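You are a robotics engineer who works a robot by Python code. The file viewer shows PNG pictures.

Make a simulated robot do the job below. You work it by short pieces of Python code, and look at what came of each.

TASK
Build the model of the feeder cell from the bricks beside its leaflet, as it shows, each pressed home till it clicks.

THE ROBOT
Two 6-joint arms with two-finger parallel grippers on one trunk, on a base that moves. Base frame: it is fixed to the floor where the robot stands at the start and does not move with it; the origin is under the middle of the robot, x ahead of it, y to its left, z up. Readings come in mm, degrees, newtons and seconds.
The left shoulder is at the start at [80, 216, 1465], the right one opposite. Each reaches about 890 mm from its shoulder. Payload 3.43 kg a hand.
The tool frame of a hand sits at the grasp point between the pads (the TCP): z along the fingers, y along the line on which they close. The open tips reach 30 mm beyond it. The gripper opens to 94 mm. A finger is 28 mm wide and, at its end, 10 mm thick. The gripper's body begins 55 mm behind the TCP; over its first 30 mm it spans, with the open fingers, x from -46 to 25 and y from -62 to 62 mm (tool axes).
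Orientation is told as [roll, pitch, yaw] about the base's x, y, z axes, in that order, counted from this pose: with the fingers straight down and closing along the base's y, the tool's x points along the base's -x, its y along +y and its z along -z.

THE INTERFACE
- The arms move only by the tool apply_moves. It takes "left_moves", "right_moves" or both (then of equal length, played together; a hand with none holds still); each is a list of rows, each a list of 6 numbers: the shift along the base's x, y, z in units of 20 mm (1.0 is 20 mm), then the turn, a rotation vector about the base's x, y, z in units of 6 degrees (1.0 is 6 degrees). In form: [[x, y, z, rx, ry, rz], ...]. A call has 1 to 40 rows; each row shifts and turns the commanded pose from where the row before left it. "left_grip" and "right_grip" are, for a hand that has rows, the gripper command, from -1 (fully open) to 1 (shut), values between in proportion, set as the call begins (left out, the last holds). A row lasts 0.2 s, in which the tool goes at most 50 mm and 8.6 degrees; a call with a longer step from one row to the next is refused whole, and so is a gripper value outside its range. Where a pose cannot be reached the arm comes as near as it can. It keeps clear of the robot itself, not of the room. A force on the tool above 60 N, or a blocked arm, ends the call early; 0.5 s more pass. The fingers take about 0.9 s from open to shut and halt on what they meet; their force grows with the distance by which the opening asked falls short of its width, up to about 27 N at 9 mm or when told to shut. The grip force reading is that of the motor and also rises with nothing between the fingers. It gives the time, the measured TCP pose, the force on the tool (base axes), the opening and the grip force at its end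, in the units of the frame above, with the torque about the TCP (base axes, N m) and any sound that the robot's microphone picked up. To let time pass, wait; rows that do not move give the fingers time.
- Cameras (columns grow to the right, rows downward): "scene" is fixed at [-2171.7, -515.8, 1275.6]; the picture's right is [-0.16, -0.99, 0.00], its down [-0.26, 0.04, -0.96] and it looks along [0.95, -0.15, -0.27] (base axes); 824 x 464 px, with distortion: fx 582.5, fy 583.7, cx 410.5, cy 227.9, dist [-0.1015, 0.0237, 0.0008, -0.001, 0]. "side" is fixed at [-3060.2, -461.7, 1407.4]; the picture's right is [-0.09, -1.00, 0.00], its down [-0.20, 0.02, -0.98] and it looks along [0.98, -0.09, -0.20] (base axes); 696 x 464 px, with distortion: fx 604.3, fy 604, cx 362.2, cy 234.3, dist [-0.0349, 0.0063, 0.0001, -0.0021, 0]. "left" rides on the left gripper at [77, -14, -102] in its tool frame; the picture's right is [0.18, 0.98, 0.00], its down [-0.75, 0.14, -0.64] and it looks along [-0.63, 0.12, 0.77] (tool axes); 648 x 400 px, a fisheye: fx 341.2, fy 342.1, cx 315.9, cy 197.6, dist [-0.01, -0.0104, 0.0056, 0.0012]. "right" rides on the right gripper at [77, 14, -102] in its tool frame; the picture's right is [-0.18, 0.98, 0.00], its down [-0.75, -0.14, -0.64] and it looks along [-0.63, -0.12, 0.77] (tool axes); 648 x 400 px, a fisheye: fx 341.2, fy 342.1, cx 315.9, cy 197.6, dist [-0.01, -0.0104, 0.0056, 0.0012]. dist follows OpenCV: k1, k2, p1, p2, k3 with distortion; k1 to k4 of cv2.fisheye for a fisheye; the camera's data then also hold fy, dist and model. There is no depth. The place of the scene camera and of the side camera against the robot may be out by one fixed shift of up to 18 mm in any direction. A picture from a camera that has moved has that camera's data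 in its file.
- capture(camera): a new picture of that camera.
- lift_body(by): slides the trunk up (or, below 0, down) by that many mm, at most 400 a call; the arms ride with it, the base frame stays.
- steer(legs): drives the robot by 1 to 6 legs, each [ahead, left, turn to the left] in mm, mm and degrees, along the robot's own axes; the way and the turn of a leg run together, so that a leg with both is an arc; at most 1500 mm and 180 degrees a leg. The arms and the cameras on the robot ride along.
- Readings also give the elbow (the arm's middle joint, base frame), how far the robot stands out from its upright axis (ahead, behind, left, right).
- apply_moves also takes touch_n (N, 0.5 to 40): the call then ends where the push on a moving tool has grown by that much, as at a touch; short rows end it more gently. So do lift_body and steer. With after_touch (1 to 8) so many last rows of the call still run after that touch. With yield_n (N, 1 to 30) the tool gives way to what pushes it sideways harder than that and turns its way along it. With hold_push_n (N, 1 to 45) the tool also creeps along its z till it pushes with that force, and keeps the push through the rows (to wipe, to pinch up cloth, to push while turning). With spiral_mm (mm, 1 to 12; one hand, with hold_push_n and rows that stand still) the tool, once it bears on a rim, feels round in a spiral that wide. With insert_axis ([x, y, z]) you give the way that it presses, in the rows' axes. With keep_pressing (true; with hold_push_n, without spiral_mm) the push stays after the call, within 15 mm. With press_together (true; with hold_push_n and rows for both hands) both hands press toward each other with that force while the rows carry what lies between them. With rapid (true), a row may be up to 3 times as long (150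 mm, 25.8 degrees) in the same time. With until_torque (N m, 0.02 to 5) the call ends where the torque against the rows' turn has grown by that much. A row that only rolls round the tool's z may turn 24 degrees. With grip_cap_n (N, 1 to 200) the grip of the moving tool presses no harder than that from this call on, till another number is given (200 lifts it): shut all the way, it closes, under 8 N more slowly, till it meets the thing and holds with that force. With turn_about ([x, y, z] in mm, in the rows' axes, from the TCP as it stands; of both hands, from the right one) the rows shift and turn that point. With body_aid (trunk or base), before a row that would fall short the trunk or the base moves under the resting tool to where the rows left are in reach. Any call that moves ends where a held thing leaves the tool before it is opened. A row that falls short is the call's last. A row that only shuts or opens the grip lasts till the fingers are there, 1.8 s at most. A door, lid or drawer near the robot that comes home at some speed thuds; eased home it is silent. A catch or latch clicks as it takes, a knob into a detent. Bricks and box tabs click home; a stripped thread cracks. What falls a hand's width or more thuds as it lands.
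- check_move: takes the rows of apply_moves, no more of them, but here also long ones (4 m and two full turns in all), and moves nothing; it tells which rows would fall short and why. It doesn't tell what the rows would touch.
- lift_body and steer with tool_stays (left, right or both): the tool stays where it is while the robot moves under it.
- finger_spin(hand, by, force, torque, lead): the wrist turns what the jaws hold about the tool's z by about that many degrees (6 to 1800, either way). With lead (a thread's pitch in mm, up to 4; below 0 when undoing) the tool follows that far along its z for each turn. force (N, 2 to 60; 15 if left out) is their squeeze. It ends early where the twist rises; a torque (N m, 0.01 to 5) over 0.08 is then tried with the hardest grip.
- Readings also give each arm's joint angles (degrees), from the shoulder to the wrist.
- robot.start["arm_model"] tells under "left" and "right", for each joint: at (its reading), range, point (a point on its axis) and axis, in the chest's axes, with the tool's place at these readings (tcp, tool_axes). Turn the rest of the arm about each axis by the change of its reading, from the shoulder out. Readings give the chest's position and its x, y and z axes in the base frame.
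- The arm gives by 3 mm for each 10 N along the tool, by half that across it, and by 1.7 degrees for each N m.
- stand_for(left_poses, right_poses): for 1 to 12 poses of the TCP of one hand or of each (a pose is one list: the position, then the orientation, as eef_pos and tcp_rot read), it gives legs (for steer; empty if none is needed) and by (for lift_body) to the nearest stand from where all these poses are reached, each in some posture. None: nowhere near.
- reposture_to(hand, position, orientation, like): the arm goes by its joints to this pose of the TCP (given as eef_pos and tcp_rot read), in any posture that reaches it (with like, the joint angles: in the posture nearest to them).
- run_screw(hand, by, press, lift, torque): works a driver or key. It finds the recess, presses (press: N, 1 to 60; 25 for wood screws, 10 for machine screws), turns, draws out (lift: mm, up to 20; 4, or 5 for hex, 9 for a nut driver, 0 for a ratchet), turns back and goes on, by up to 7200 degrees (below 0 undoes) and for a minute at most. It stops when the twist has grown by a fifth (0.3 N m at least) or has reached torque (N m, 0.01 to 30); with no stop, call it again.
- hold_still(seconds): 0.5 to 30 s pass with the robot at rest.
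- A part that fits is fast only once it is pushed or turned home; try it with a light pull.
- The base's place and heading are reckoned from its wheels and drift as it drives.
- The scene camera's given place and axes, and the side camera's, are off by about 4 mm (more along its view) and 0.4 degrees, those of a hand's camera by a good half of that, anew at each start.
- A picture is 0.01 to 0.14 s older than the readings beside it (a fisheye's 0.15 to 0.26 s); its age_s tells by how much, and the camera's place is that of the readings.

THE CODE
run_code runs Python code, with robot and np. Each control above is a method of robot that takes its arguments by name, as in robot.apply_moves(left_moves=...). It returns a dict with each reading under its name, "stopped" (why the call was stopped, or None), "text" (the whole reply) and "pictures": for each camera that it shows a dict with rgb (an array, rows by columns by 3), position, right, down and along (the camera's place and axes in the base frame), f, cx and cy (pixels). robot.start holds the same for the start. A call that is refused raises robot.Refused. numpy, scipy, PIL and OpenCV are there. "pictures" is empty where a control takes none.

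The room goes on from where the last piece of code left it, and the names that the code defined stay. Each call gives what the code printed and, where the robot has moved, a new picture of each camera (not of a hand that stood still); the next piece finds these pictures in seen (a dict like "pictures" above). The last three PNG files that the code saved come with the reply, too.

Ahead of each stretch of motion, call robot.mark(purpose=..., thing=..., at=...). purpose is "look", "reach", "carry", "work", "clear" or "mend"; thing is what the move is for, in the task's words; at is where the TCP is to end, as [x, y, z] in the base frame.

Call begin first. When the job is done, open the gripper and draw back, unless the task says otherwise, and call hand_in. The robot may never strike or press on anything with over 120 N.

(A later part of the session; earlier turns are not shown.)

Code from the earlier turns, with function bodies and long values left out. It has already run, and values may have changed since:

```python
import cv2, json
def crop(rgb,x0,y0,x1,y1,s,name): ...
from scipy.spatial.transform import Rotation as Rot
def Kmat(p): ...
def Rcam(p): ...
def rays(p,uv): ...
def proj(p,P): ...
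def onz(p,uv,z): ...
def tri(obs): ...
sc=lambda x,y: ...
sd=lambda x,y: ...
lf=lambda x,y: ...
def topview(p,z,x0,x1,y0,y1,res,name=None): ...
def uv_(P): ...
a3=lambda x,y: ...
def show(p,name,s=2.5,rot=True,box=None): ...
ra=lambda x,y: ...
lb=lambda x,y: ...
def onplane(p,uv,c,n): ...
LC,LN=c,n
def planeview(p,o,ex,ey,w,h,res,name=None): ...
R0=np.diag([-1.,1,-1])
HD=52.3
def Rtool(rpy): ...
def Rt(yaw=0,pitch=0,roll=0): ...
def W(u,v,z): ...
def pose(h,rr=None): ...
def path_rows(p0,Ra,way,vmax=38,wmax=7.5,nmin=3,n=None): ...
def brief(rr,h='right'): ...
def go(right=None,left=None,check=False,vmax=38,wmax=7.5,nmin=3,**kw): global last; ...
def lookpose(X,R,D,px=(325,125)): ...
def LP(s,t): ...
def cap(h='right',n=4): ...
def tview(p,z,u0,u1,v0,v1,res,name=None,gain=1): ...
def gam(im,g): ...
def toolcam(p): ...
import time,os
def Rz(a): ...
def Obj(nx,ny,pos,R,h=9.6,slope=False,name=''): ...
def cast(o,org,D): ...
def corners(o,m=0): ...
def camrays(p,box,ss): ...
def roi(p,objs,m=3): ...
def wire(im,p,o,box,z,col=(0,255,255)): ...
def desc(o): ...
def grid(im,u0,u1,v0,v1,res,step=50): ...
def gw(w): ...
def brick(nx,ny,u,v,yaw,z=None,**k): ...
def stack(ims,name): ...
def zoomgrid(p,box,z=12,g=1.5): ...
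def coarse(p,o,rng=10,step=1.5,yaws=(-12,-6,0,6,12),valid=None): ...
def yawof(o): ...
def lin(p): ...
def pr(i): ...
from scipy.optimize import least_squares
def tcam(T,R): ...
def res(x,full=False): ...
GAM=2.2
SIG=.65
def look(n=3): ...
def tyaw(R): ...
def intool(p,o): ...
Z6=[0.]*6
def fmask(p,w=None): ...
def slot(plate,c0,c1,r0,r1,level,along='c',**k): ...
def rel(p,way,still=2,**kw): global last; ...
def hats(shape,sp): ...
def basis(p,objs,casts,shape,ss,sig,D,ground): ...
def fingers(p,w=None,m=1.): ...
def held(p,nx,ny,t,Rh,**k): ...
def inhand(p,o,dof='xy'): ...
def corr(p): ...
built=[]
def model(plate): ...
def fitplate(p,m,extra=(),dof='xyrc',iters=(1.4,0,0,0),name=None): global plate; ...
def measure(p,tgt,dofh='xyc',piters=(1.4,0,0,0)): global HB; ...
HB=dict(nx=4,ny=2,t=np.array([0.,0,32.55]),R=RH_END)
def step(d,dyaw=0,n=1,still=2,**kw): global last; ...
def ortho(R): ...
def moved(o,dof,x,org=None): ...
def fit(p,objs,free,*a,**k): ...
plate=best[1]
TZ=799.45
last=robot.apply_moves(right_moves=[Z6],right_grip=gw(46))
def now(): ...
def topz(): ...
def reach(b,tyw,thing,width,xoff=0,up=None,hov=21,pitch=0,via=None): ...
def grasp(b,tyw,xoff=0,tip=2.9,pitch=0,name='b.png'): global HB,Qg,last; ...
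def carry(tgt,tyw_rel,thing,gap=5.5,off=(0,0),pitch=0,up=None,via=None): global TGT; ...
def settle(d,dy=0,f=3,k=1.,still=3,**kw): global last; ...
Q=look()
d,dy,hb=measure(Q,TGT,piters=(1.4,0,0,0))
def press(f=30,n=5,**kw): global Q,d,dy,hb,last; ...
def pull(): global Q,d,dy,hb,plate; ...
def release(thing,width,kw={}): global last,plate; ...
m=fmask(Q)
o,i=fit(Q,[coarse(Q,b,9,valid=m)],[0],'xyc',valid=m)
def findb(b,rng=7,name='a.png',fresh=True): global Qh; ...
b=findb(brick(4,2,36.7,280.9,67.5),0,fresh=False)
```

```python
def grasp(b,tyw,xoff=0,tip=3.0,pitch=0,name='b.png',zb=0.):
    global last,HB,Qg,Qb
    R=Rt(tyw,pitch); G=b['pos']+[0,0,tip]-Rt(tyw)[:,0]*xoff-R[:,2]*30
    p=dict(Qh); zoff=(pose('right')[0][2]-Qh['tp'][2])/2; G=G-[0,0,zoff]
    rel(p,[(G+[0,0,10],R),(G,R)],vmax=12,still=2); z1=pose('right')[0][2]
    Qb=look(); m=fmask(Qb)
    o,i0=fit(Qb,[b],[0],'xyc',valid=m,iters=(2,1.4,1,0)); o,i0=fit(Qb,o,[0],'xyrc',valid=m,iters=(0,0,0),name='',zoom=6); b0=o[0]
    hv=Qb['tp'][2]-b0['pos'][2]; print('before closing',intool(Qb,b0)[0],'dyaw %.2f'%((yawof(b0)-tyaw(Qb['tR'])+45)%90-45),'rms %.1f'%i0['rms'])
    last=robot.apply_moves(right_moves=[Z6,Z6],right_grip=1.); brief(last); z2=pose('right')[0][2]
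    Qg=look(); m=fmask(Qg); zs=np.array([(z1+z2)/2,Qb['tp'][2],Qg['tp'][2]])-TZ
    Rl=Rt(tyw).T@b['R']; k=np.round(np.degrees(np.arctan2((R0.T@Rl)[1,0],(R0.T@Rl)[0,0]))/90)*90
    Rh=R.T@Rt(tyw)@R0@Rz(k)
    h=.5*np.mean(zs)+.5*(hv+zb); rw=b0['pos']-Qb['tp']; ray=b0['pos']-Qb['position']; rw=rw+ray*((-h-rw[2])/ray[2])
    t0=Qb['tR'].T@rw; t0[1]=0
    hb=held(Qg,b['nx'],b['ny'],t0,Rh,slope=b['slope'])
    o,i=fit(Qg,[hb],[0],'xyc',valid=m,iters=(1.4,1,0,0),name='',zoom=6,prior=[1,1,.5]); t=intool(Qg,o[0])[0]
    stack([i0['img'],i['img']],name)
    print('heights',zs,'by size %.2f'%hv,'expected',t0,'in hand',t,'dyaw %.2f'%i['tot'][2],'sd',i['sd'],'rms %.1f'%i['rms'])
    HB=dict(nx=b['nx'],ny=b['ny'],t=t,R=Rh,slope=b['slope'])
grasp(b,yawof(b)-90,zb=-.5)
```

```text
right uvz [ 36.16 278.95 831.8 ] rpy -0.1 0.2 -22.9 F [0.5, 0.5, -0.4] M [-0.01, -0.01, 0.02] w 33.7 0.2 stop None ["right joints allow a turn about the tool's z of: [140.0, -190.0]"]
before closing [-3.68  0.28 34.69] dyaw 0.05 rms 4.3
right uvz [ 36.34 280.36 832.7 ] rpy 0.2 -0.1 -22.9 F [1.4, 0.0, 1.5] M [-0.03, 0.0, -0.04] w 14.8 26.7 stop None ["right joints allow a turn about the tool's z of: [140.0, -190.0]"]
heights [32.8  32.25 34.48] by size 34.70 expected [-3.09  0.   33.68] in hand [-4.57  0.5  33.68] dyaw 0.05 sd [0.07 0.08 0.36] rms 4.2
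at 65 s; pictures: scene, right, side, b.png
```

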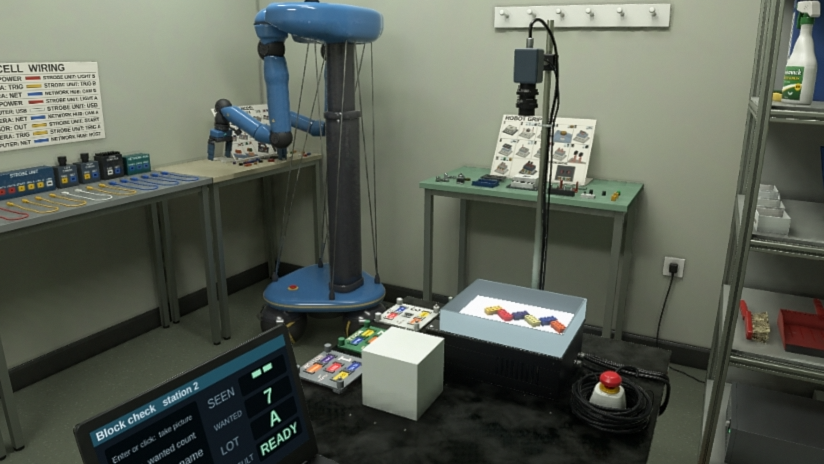

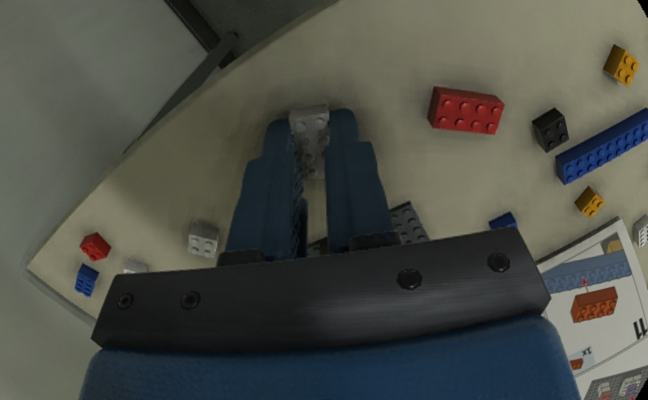

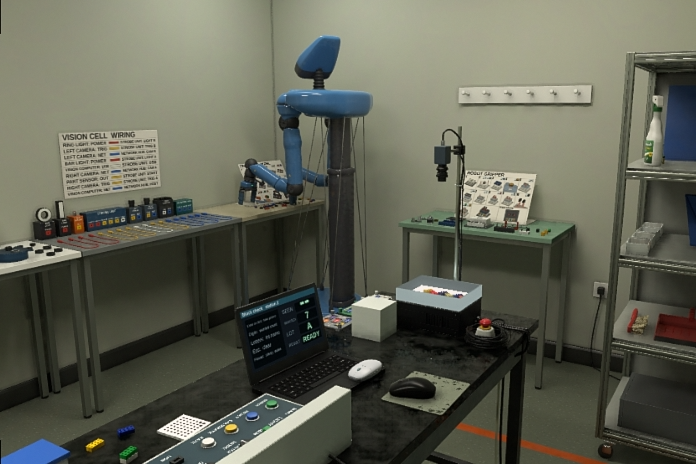

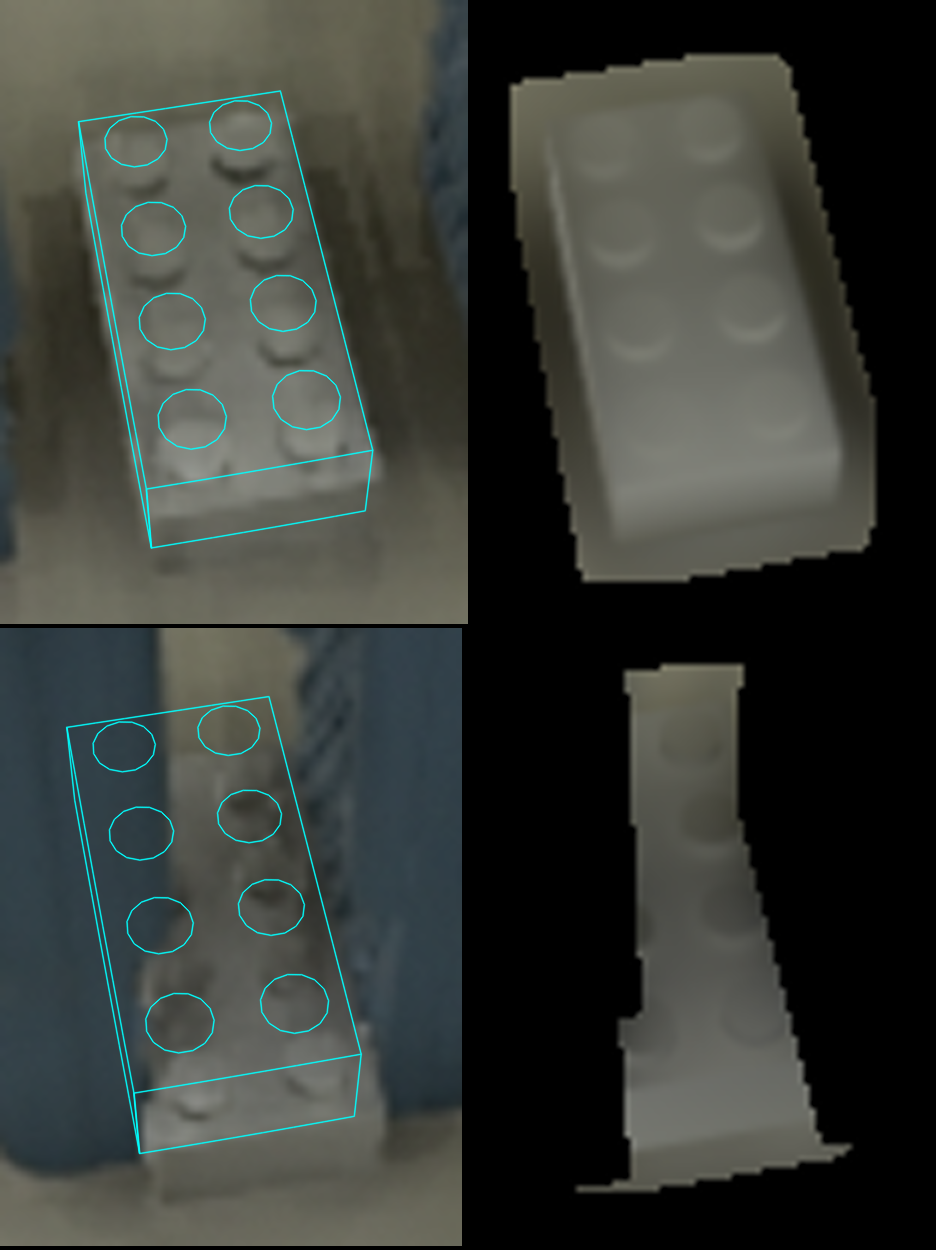

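```python
def search(p,objs,free,valid,rx=3,ry=2,st=1.,ax=None,ss=2,sig=.9):
    objs=list(objs); o0=objs[free[0]]; box=roi(p,[objs[i] for i in free],max(rx,ry)+2); x0,y0,x1,y1=box; shape=(y1-y0,x1-x0)
    D=camrays(p,box,ss); org=p['position']; img=cv2.GaussianBlur(lin(p),(0,0),np.sqrt(sig**2-SIG**2))[y0:y1,x0:x1]
    gsc=(GAM*(np.maximum(cv2.GaussianBlur(img.mean(2),(0,0),2).ravel(),1)/255)**(1-1/GAM)); img=img.reshape(-1,3)
    casts=[cast(o,org,D) for o in objs]; v=valid[y0:y1,x0:x1].copy()
    for o,c in zip(objs,casts):
        if o.get('mask'): v&=cv2.dilate(cv2.resize(np.isfinite(c[0]).astype(np.float32).reshape(shape[0]*ss,-1),shape[::-1],interpolation=cv2.INTER_AREA),np.ones((3,3)))<.05
    I=np.flatnonzero(v.ravel()); im=img[I]/gsc[I,None]
    X=Rz(HD+tyaw(p['tR'])); best=[]
    for a in np.arange(-rx,rx+.01,st):
        for b_ in np.arange(-ry,ry+.01,st):
            new=list(objs); cs=list(casts)
            for i in free: new[i]=dict(objs[i],pos=objs[i]['pos']+X@[a,b_,0]); cs[i]=cast(new[i],org,D)
            Bm=basis(p,new,cs,shape,ss,sig,D,None)[0][I]/gsc[I,None].astype(np.float32)
            G=(Bm.T@Bm).astype(float); res=im-Bm@np.linalg.solve(G+1e-3*np.eye(len(G)),Bm.T@im)
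            best.append((np.log1p((res**2).sum(1)/40).mean(),a,b_,new))
    best.sort(key=lambda x:x[0]); return best[0][3]
t0=time.time()
m=fmask(Qb); o=search(Qb,[b],[0],m,4,2); print(time.time()-t0)
o,i0=fit(Qb,o,[0],'xyc',valid=m,iters=(1,0)); o,i0=fit(Qb,o,[0],'xyrc',valid=m,iters=(0,0,0),name='',zoom=6); b0=o[0]; print(intool(Qb,b0)[0],pr(i0))
h=32.9; rw=b0['pos']-Qb['tp']; ray=b0['pos']-Qb['position']; rw=rw+ray*((-h-rw[2])/ray[2]); t0=Qb['tR'].T@rw; print(t0); t0[1]=0
m=fmask(Qg); o=search(Qg,[held(Qg,4,2,t0,HB['R'])],[0],m,2,0,.7)
o,i=fit(Qg,o,[0],'xyc',valid=m,iters=(1,0,0),name='',zoom=6,prior=[1,1,.5]); t=intool(Qg,o[0])[0]; print(t,pr(i)); stack([i0['img'],i['img']],'a.png')
```

```text
2.461007833480835
[-0.64  0.54 33.08] {'tot': array([ 0.01, -0.08,  0.96, -0.05]), 'last': array([ 0.  , -0.  ,  0.05, -0.  ]), 'sd': array([0.02, 0.02, 0.18, 0.09]), 'rms': np.float64(3.2)}
[-0.53  0.56 32.9 ]
[ 0.33  0.07 32.89] {'tot': array([-0.26, -0.07, -0.07]), 'last': array([-0.03, -0.02, -0.  ]), 'sd': array([0.04, 0.05, 0.22]), 'rms': np.float64(3.39)}
at 65 s; pictures: a.png
```

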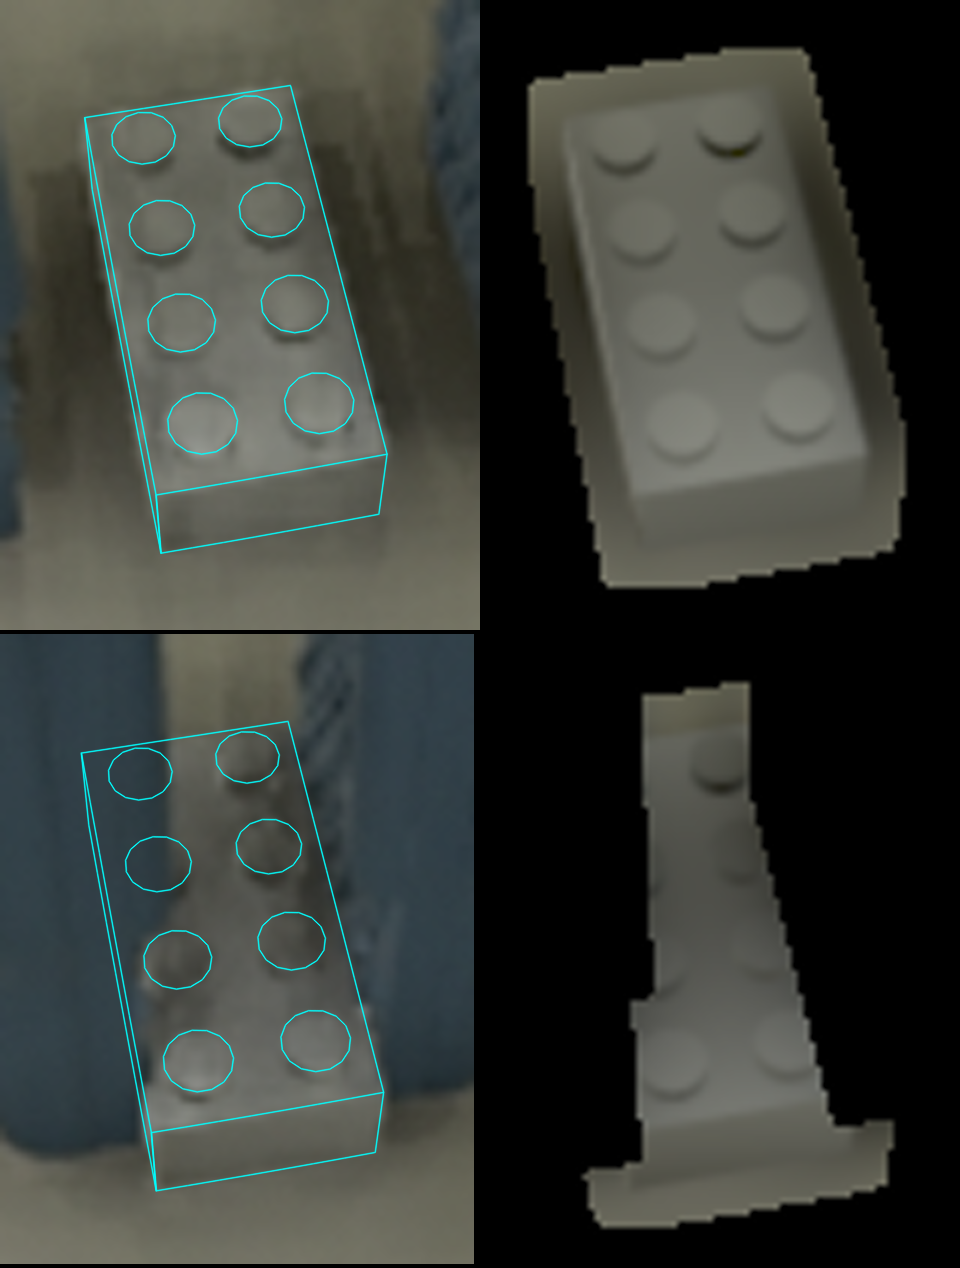

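```python
def shift(pa,pb,z=None):
    """camera motion between two nearly equal views, from corners of things on the table; returns tool shift in pa's tool frame"""
    ga,gb=[gam(q['f32']*(110/q['f32'][:200].mean()),1.3).mean(2).astype(np.uint8) for q in(pa,pb)]
    m=cv2.erode((fmask(pa)&fmask(pb)).astype(np.uint8),np.ones((25,25)))
    Y,X=np.mgrid[0:400,0:648]; G=onz(pa,np.c_[X.ravel(),Y.ravel()],TZ+8); g=uv_(G); tl=(G-pa['tp'])
    m&=((g[:,0]>0)&(g[:,0]<190)&(g[:,1]>5)&(g[:,1]<560)&(np.hypot(tl[:,0],tl[:,1])>28)).reshape(400,648)
    c=cv2.goodFeaturesToTrack(ga,150,.03,4,mask=m)
    if c is None or len(c)<8: return None
    c2,st,er=cv2.calcOpticalFlowPyrLK(ga,gb,c,None,winSize=(13,13),maxLevel=2); k=st.ravel()>0; c=c[k,0];c2=c2[k,0]
    P=onz(pa,c,TZ+8)
    def f(x):
        R=Rot.from_rotvec(np.radians(x[3:])).as_matrix(); q=dict(pa); q['position']=pa['tp']+x[:3]+R@(pa['position']-pa['tp'])
        for a in('right','down','along'): q[a]=R@pa[a]
        return np.r_[(proj(q,P)-c2).ravel(),x[3:]*.3]
    s=least_squares(f,np.zeros(6),loss='soft_l1',f_scale=.15); return s.x,len(c),np.median(np.abs(s.fun))
print(shift(Qb,Qg))
```

```text
(array([ 0.53,  0.04,  0.47,  0.36, -0.1 , -0.01]), 126, np.float64(0.05200214750777832))
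at 65 s; pictures: none, as the robot has not moved
```

```python
HB['t']=np.array([.09,.02,33.3])
def grasp(b,tyw,xoff=0,tip=3.0,pitch=0,name='b.png',zb=0.):
    global last,HB,Qg,Qb
    R=Rt(tyw,pitch); G=b['pos']+[0,0,tip]-Rt(tyw)[:,0]*xoff-R[:,2]*30
    p=dict(Qh); zoff=(pose('right')[0][2]-Qh['tp'][2])/2; G=G-[0,0,zoff]
    rel(p,[(G+[0,0,10],R),(G,R)],vmax=12,still=2); z1=pose('right')[0][2]
    Qb=look(); m=fmask(Qb); o=search(Qb,[b],[0],m,3,2)
    o,i0=fit(Qb,o,[0],'xyc',valid=m,iters=(1,0)); o,i0=fit(Qb,o,[0],'xyrc',valid=m,iters=(0,0,0),name='',zoom=6); b0=o[0]
    hv=Qb['tp'][2]-b0['pos'][2]; print('before closing',intool(Qb,b0)[0],'dyaw %.2f'%((yawof(b0)-tyaw(Qb['tR'])+45)%90-45),'rms %.1f'%i0['rms'])
    last=robot.apply_moves(right_moves=[Z6,Z6],right_grip=1.); brief(last); z2=pose('right')[0][2]
    Qg=look(); m=fmask(Qg); sh=shift(Qb,Qg); dz=sh[0][2] if sh else 0.
    zs=np.array([z1+dz,z2,Qb['tp'][2]+dz,Qg['tp'][2]])-TZ
    Rl=Rt(tyw).T@b['R']; k=np.round(np.degrees(np.arctan2((R0.T@Rl)[1,0],(R0.T@Rl)[0,0]))/90)*90
    Rh=R.T@Rt(tyw)@R0@Rz(k)
    h=.5*np.mean(zs)+.5*(hv+dz+zb); rw=b0['pos']-Qb['tp']; ray=b0['pos']-Qb['position']; rw=rw+ray*((-h-rw[2])/ray[2])
    t0=Qb['tR'].T@rw; t0[1]=0
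    o=search(Qg,[held(Qg,b['nx'],b['ny'],t0,Rh,slope=b['slope'])],[0],m,1.4,0,.7)
    o,i=fit(Qg,o,[0],'xyc',valid=m,iters=(1,0,0),name='',zoom=6,prior=[1,1,.5]); t=intool(Qg,o[0])[0]
    stack([i0['img'],i['img']],name)
    print('heights',zs,'by size %.2f'%(hv+dz),'dz %.2f'%dz,'expected',t0,'in hand',t,'dyaw %.2f'%i['tot'][2],'sd',i['sd'],'rms %.1f'%i['rms'])
    HB=dict(nx=b['nx'],ny=b['ny'],t=t,R=Rh,slope=b['slope'])
def fitplate(p,m,extra=(),dof='xyrc',iters=(1.4,0,0,0),name=None):
    global plate
    ms=model(plate); ex_=[dict(e,mask=True) for e in extra]; fr=list(range(len(ms)))
    o,i=fit(p,ms+ex_,fr,dof,valid=m,iters=iters,ss=2,name=name,zoom=3)
    for _ in range(2):
        if np.abs(i['last']).max()<.06: break
        o,i=fit(p,o,fr,dof,valid=m,iters=(0,0),ss=2,name=name,zoom=3)
    plate=o[0]; print('plate',desc(plate),'last',i['last'],'rms %.1f'%i['rms']); return i
carry((5,7,6,10,1),0,'first white 2x4 brick')
Q=look(); d,dy,hb=measure(Q,TGT,piters=(3,2,1.4,0,0))
```

```text
right uvz [107.73 252.75 850.5 ] rpy 0.0 0.0 -2.2 F [0.5, -0.6, -1.5] M [-0.01, 0.01, -0.01] w 14.8 27.2 stop None ["right joints allow a turn about the tool's z of: [170.0, -170.0]"]
plate uvz [130.89 244.09 800.06] yaw -2.10 tilt [0. 0.] last [ 0.03  0.04 -0.01 -0.02] rms 2.1
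held [ 0.05 -0.   33.3 ] was [ 0.09  0.02 33.3 ] dyaw -0.32 rms 2.8
to go u 0.57 v 0.05 z -4.51 yaw 0.30
at 67 s; pictures: scene, right, side, a.png
```

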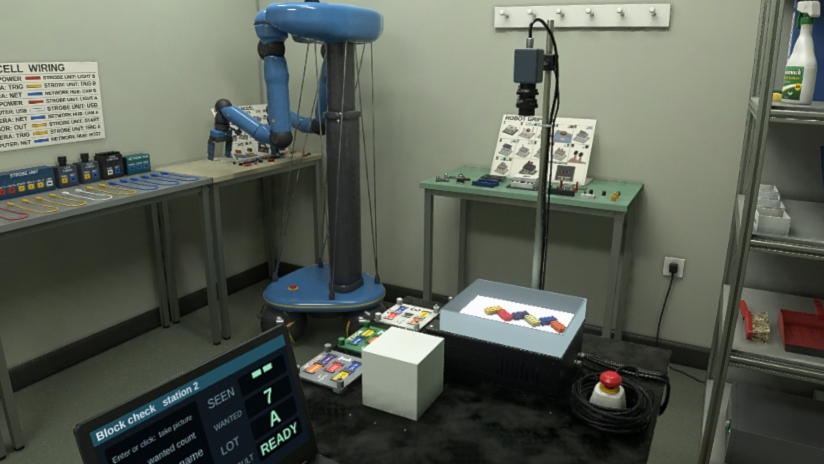

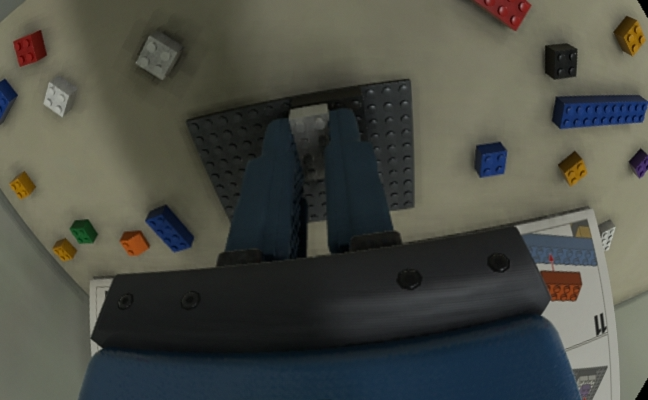

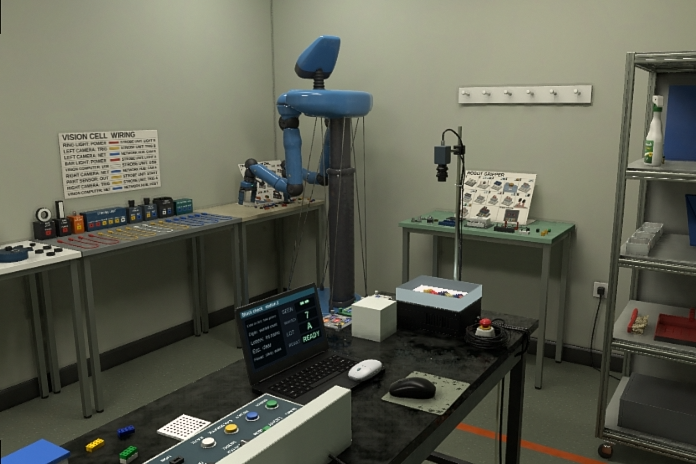

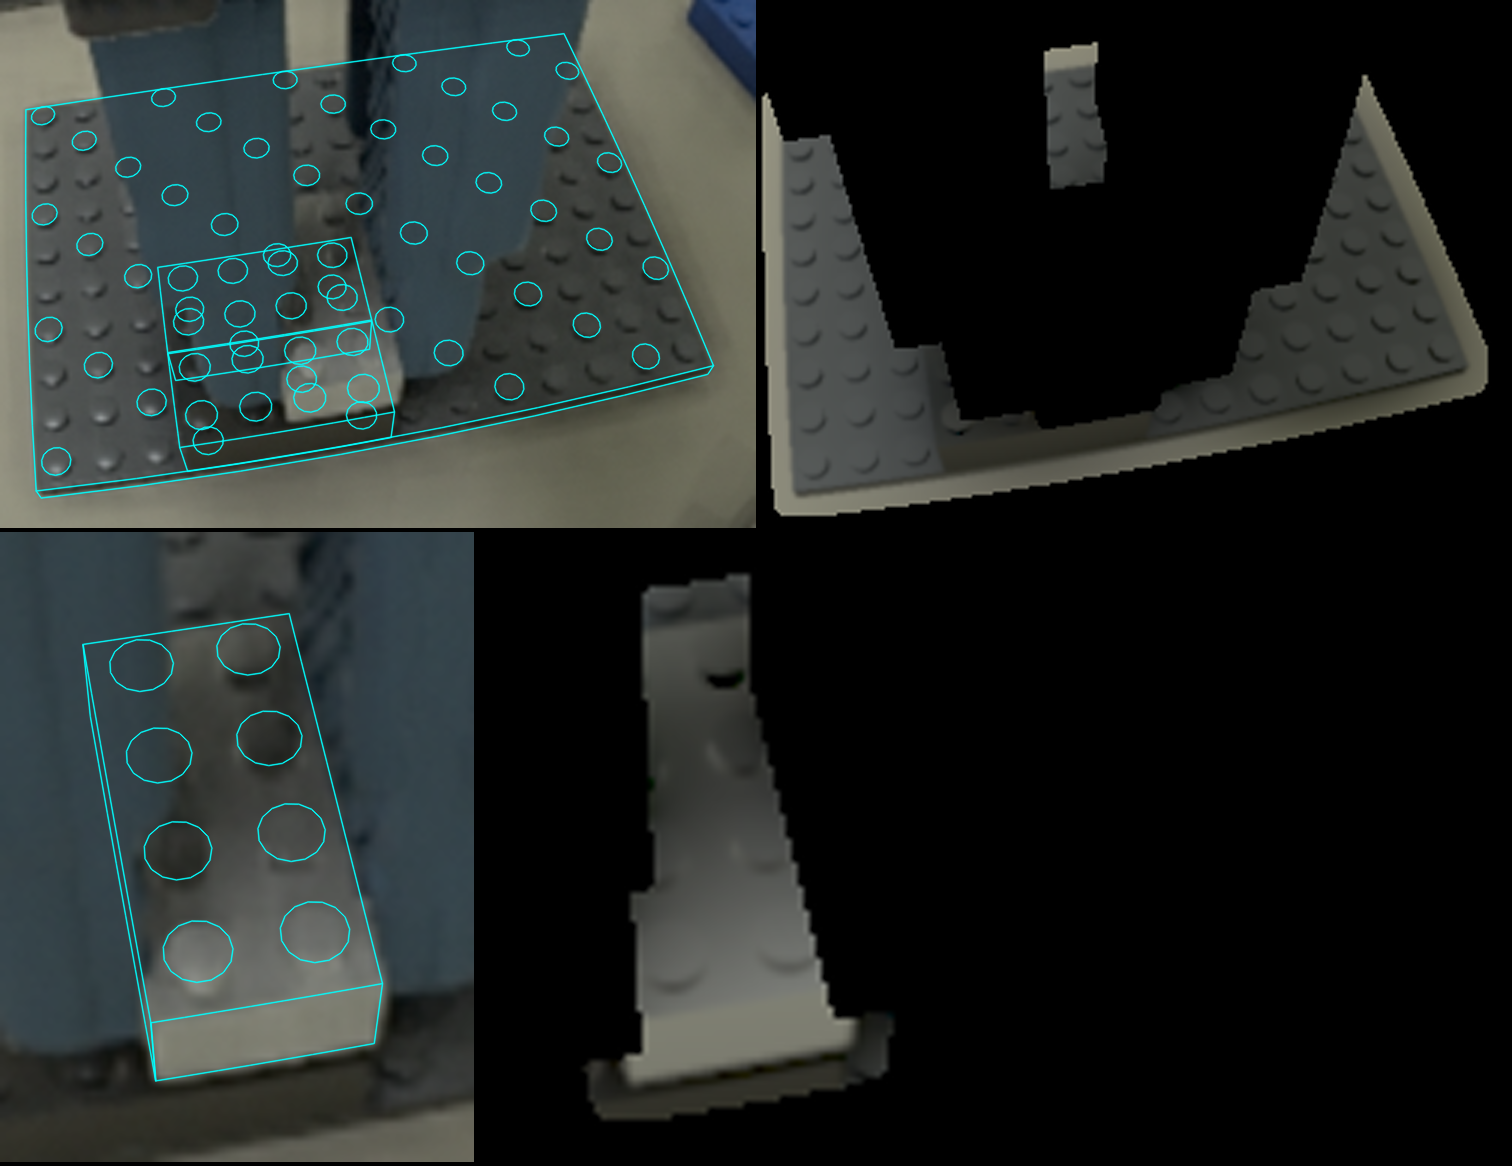

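```python
def seat(thing,tries=2,tol=.28,**kw):
    global Q,d,dy,hb
    robot.mark(purpose='work',thing=thing,at=(Q['tp']+d).round().tolist())
    for k in range(tries):
        settle(d,dy*.5 if abs(dy)>.35 else 0,still=3 if k else 4,**kw)
        Q=look(); d,dy,hb=measure(Q,TGT,piters=(2,1.4,0,0))
        if np.hypot(*d[:2])<tol and abs(dy)<1: return True
    return False
if seat('first white 2x4 brick',1): press(26)
```

```text
right uvz [108.02 252.21 846.5 ] rpy 0.0 0.0 -2.2 F [-1.3, 0.7, 5.3] M [-0.03, 0.01, -0.03] w 14.8 27.2 stop None ["right joints allow a turn about the tool's z of: [170.0, -170.0]"]
plate uvz [131.43 243.17 798.49] yaw -2.40 tilt [0. 0.] last [ 0.02 -0.   -0.01 -0.  ] rms 2.0
held [ 0.07  0.05 33.3 ] was [ 0.09  0.02 33.3 ] dyaw -0.21 rms 2.8
to go u -0.28 v -0.05 z -1.39 yaw 0.07
at 68 s; pictures: scene, right, side, a.png
```

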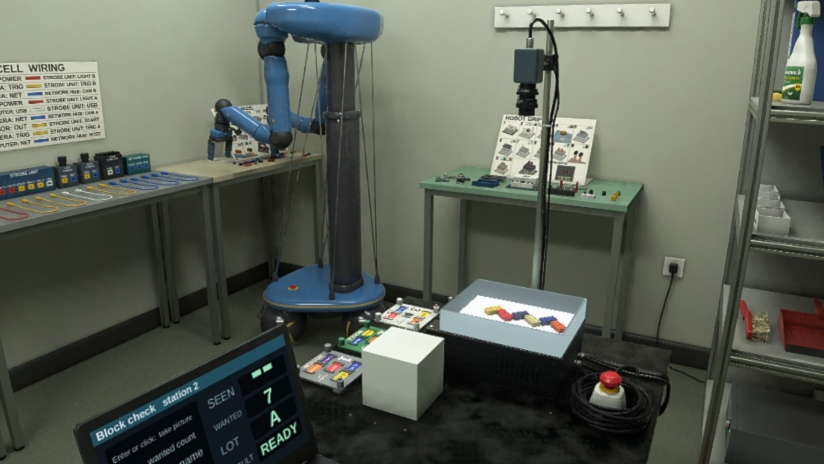

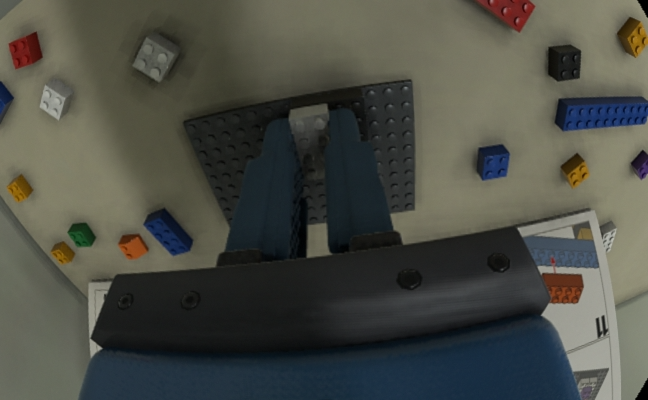

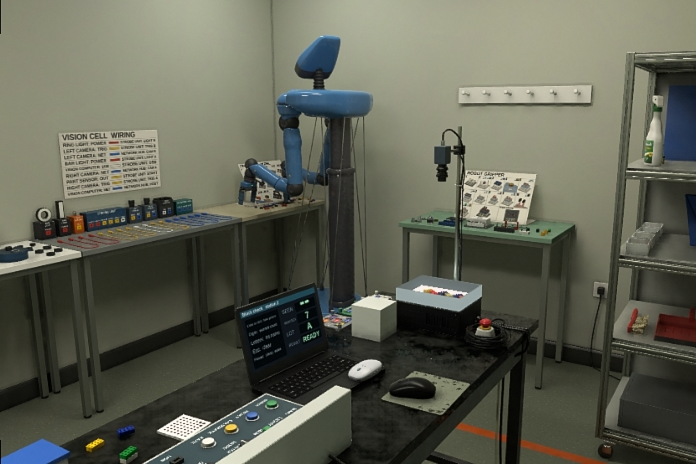

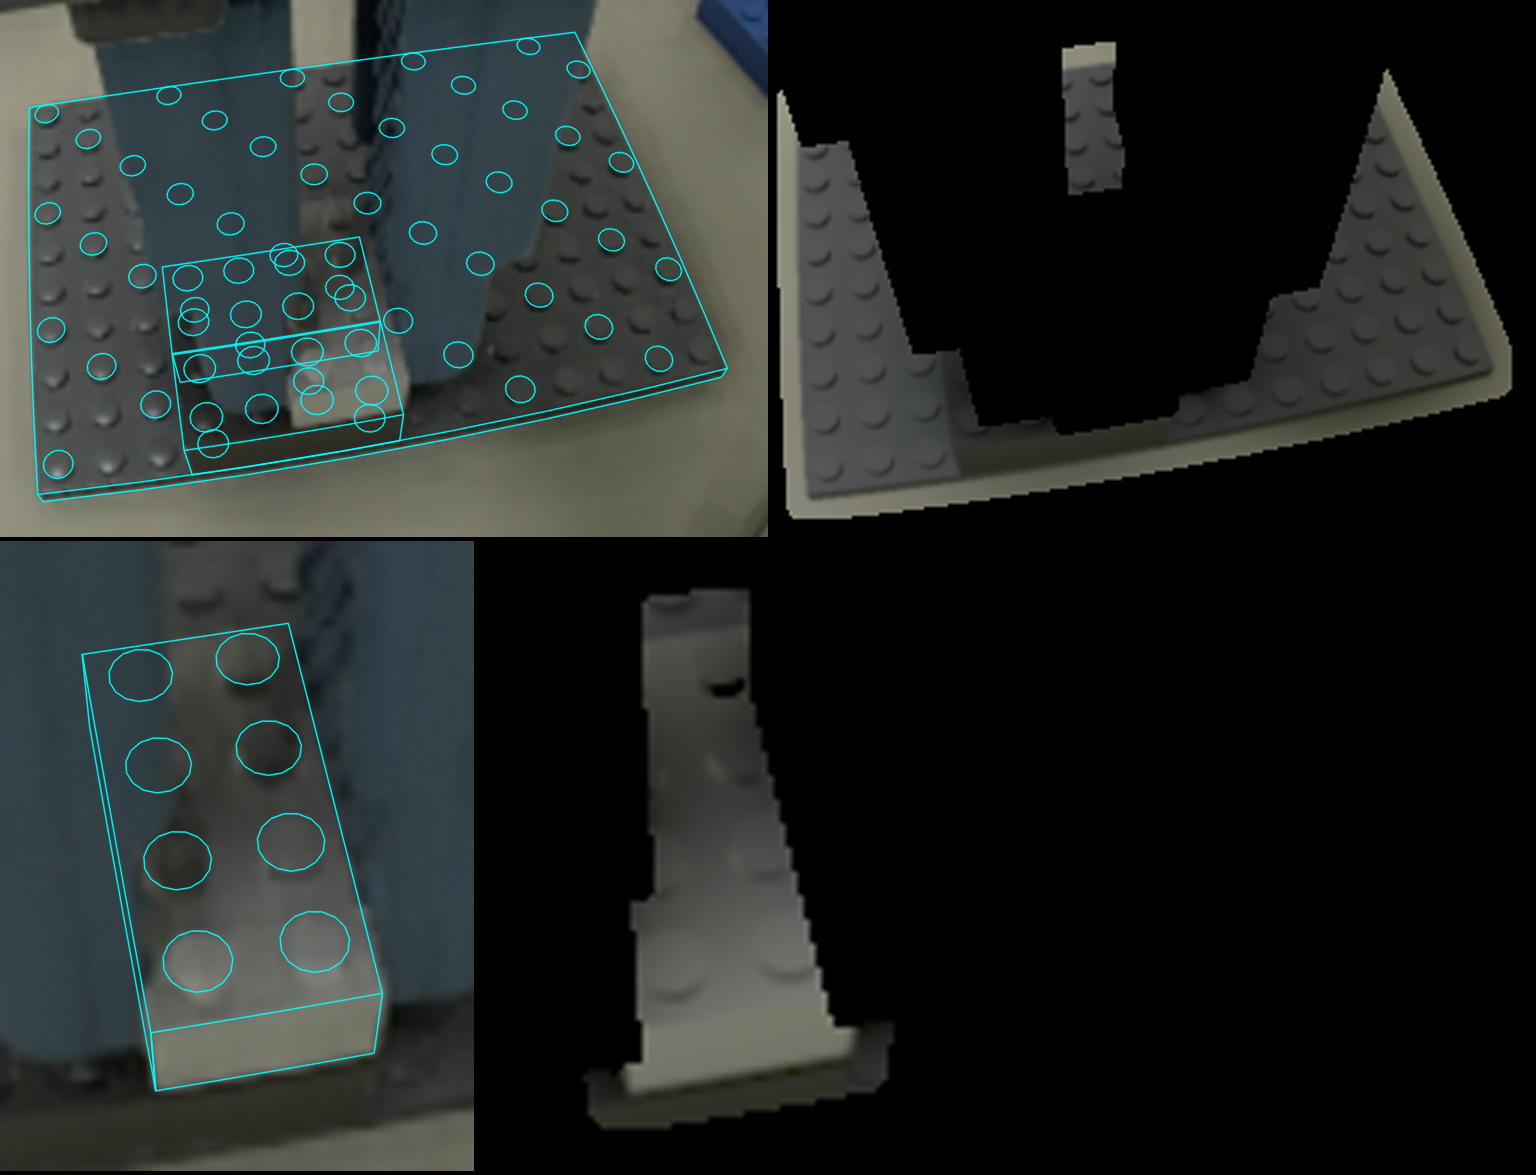

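```python
press(27)
```

```text
right uvz [108.36 252.1  845.9 ] rpy -0.1 -0.3 -2.2 F [-0.3, -3.9, 25.4] M [-0.13, 0.12, 0.04] w 14.8 27.1 stop None ["right joints allow a turn about the tool's z of: [170.0, -170.0]", 'heard: click']
right uvz [108.7  251.98 846.  ] rpy -0.1 -0.1 -2.2 F [-1.2, 0.4, 0.6] M [0.01, -0.07, 0.05] w 14.8 27.0 stop None ["right joints allow a turn about the tool's z of: [170.0, -170.0]"]
plate uvz [131.4  243.44 800.19] yaw -2.31 tilt [0. 0.] last [ 0.03  0.03 -0.02  0.01] rms 2.0
held [ 0.06 -0.   33.3 ] was [ 0.09  0.02 33.3 ] dyaw -0.28 rms 2.8
to go u -0.35 v 0.04 z 0.05 yaw 0.17
CLICK
at 70 s; pictures: scene, side, a.png
```

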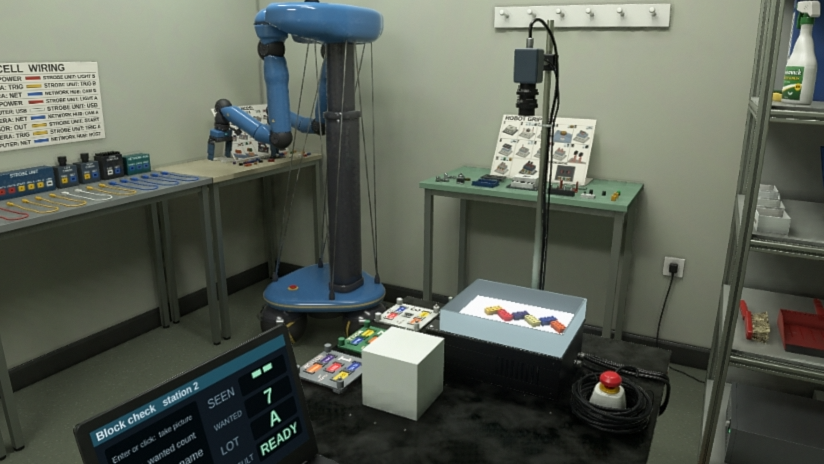

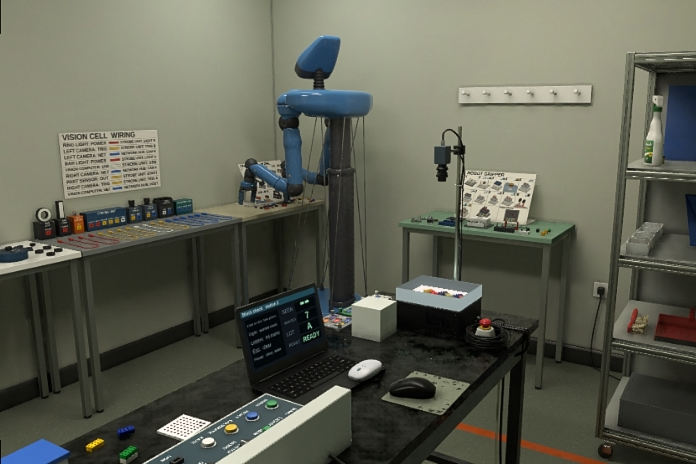

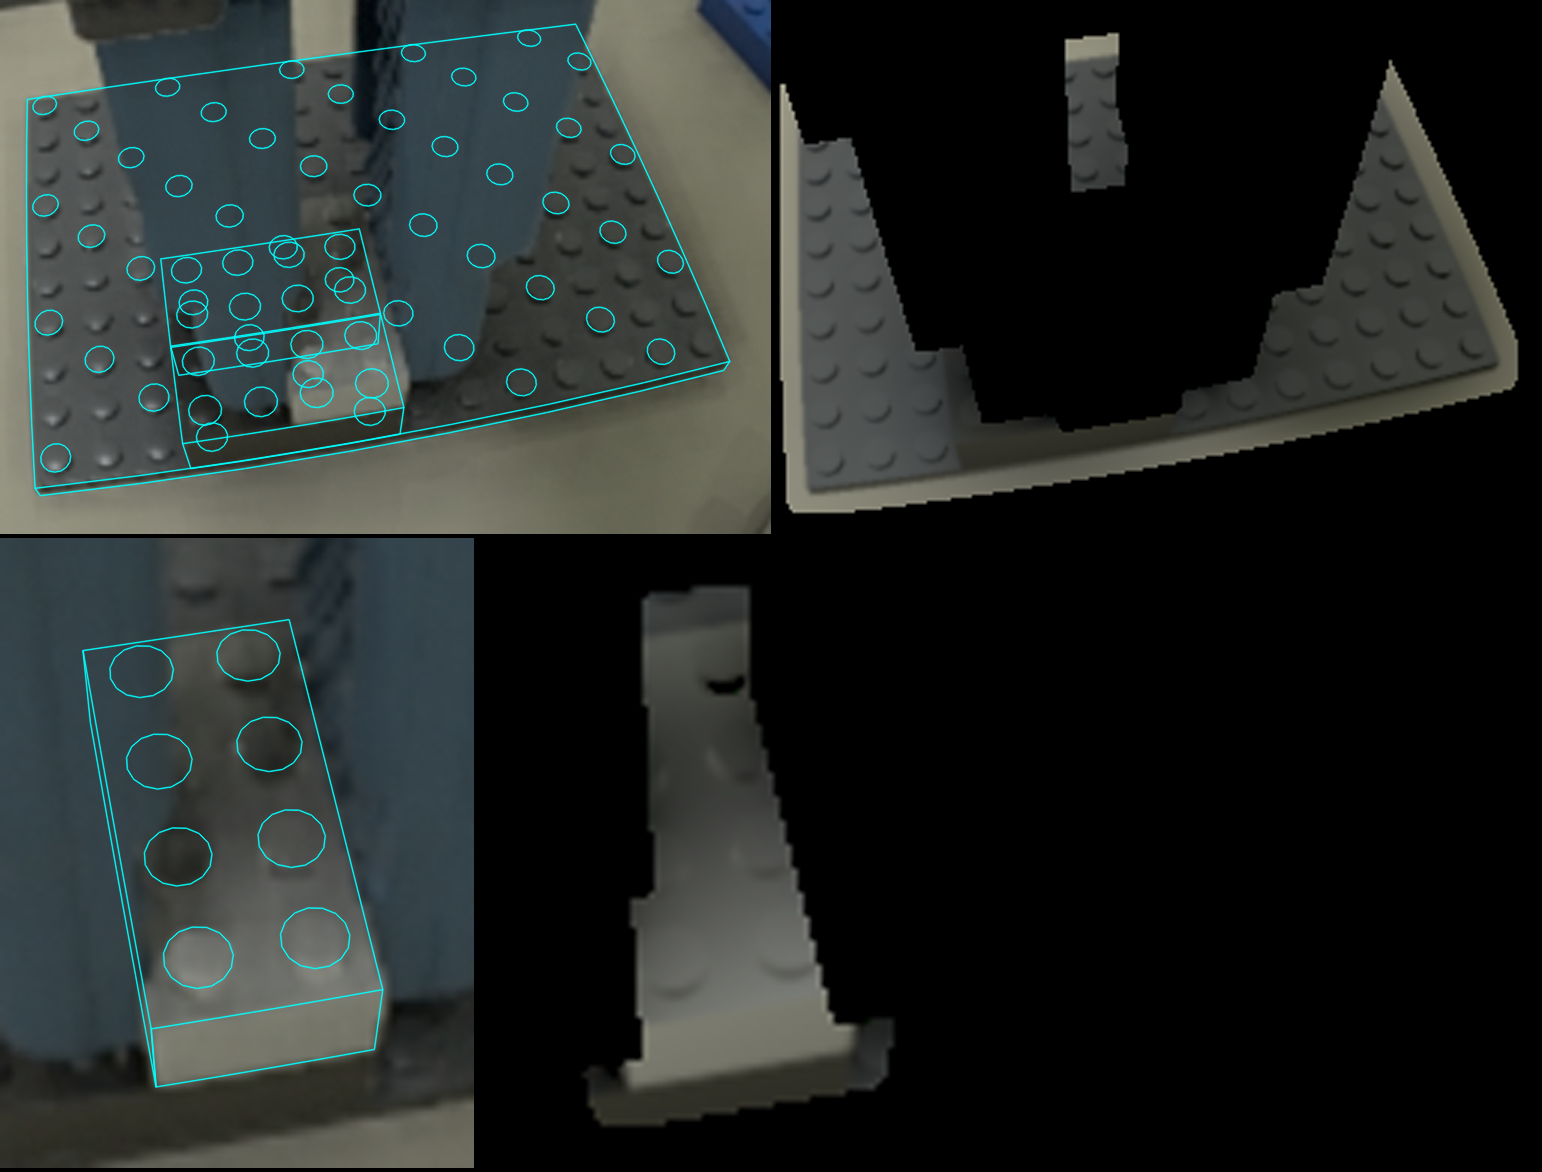

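```python
PLn=corr(cap('left')) if False else cap('left')
m=fmask(Qh); wb=brick(4,2,251,478,103)
vm=m.copy(); cv2.fillPoly(vm.view(np.uint8),[np.array([[605,198],[618,228],[648,290],[648,400],[500,400],[500,240]])],0)
o=search(Qh,[wb],[0],vm,8,8,2); o,i=fit(Qh,o,[0],'xyc',valid=vm,name='a.png'); print(desc(o[0]),pr(i)); wb=o[0]
stack([np.hstack([zoomgrid(Qh,(570,185,648,330),6),zoomgrid(Q,(570,195,648,340),6),zoomgrid(PLn,(20,185,110,330),6)])],'b.png')
tview(Qh,TZ+9,150,330,380,560,.25,'c.png')
```

```text
uvz [253.22 478.02 799.45] yaw 103.30 tilt [0. 0.] {'tot': array([-0.39,  0.78,  0.3 ]), 'last': array([0.01, 0.01, 0.05]), 'sd': array([0.03, 0.04, 0.17]), 'rms': np.float64(3.59)}
at 70 s; pictures: a.png, b.png, c.png
```

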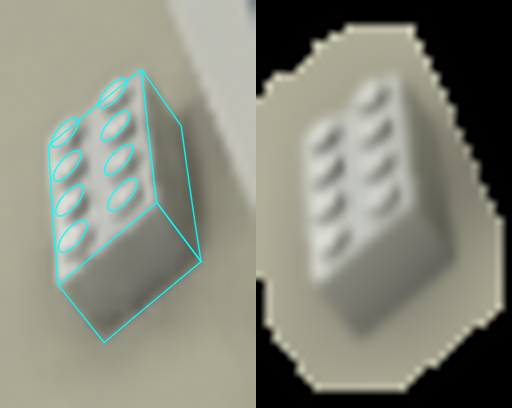

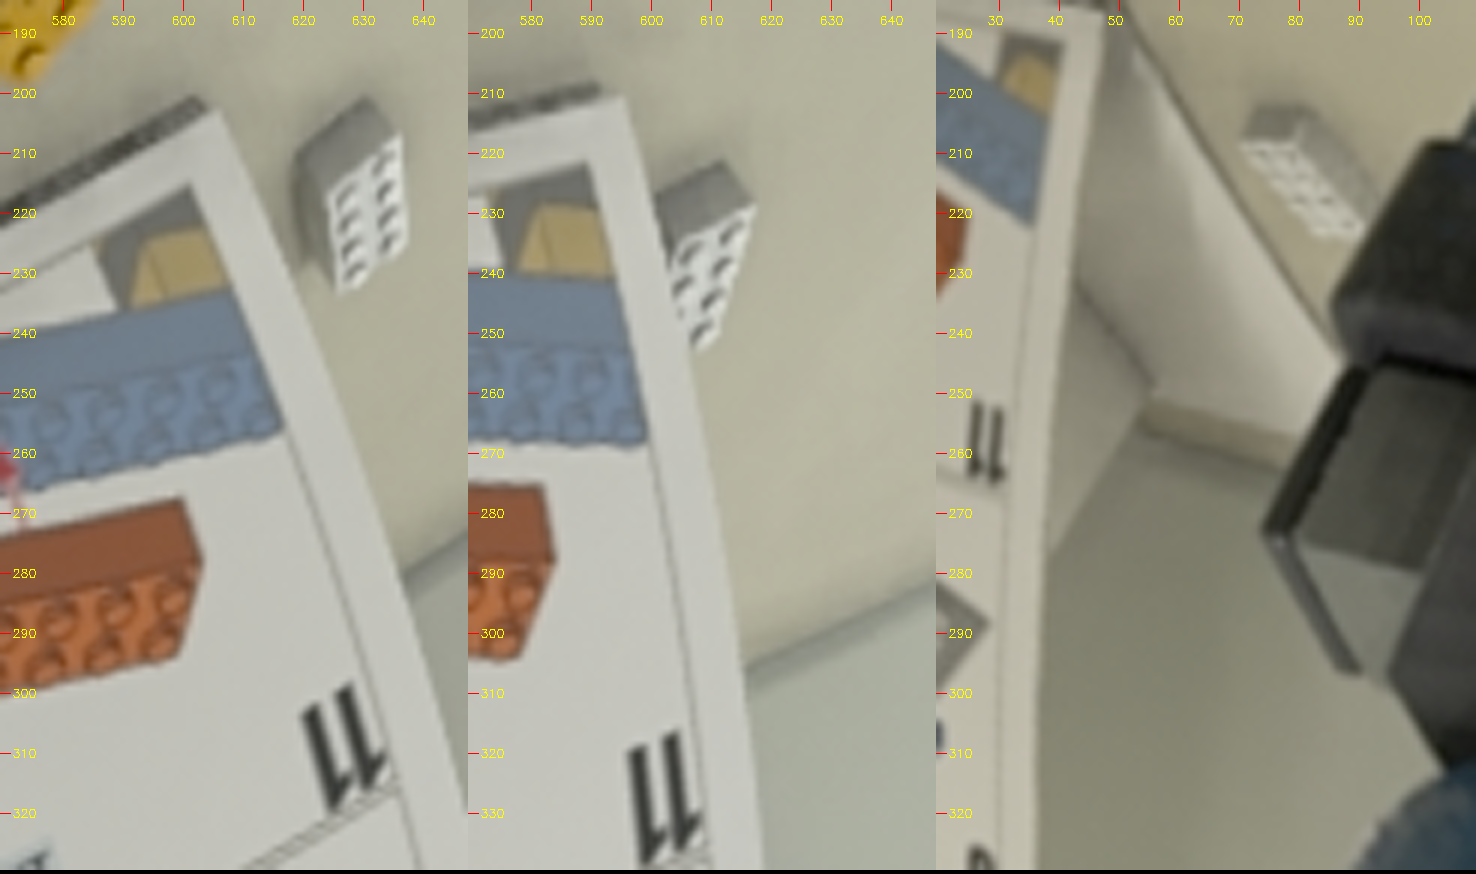

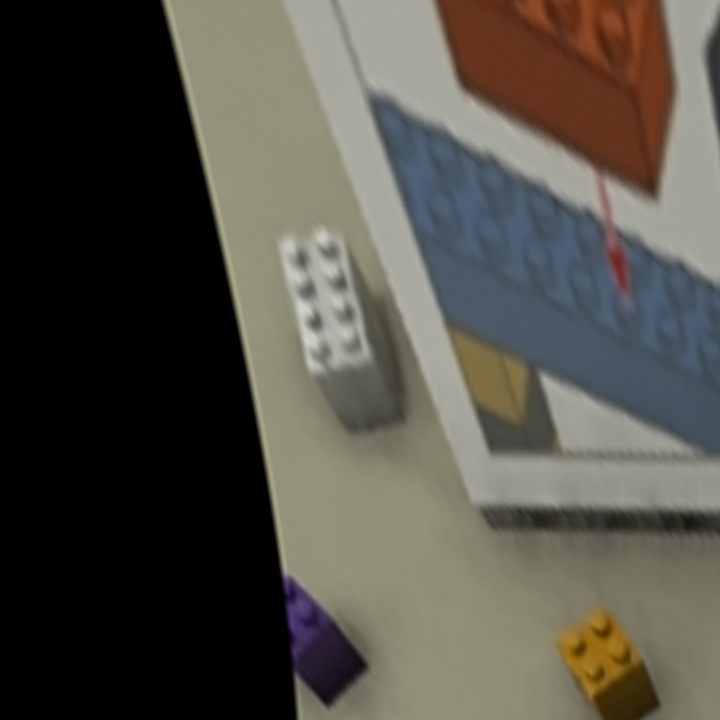

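```python
def boxpts(x,y,z,n=7): 
    g=np.meshgrid(*[np.linspace(*a,n if k!=1 else 25) for k,a in enumerate((x,y,z))]); return np.stack([a.ravel() for a in g],1)
def hull(w): return np.vstack([boxpts((-15,15),(-w/2-18,w/2+18),(-55,30)),boxpts((-46,25),(-62,62),(-85,-55)),boxpts((-50,50),(-62,62),(-135,-85)),boxpts((50,105),(-15,45),(-130,-80)),boxpts((-48,48),(-48,48),(-250,-135))])
def clear(P,R,w=48):
    X=P+hull(w)@R.T; g=uv_(X); a=np.maximum((X-LC)@LN,0); b_=np.maximum(g[:,1]-446,0)+np.maximum(18-g[:,1],0); c_=np.maximum(g[:,2]-1070,0)
    return float(np.sqrt(a*a+b_*b_+c_*c_).min()), float(g[:,1].min()+70)
def pathclear(p,way,w=48,**k):
    rows=np.array(path_rows(p['tp'],p['tR'],way,**k)); P=p['tp'].copy(); R=p['tR']; out=[]
    for r_ in rows:
        P=P+r_[:3]*20; R=Rot.from_rotvec(np.radians(r_[3:]*6)).as_matrix()@R; out.append(clear(P,R,w))
    return np.min(out,0), robot.check_move(right_moves=rows.tolist())['text']
tyw=yawof(wb)-180
for al in (0,6,8,10,12):
    R=Rt(tyw,-al); tip=14*np.sin(np.radians(al))+1.0
    G=wb['pos']+[0,0,tip]+Rt(tyw)[:,0]*7.5-R[:,2]*30
    print(al,uv_(G),clear(G,R),clear(G+[0,0,21],R))
```

```text
0 [[251.5  485.32 830.45]] (0.0, 492.3960221883674) (0.0, 492.3960221883674)
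6 [[250.78 488.37 831.75]] (2.2579530465273216, 504.36078854286245) (5.044362238868992, 504.36078854286245)
8 [[250.54 489.38 832.11]] (5.520777055497915, 508.23662163107053) (8.442371570195412, 508.23662163107053)
10 [[250.3  490.39 832.43]] (8.908717664694759, 511.33280464089927) (11.857605399193506, 511.33280464089927)
12 [[250.06 491.39 832.71]] (12.327739508511835, 514.4651987577149) (15.23823958924541, 514.4651987577149)
at 70 s; pictures: none, as the robot has not moved
```

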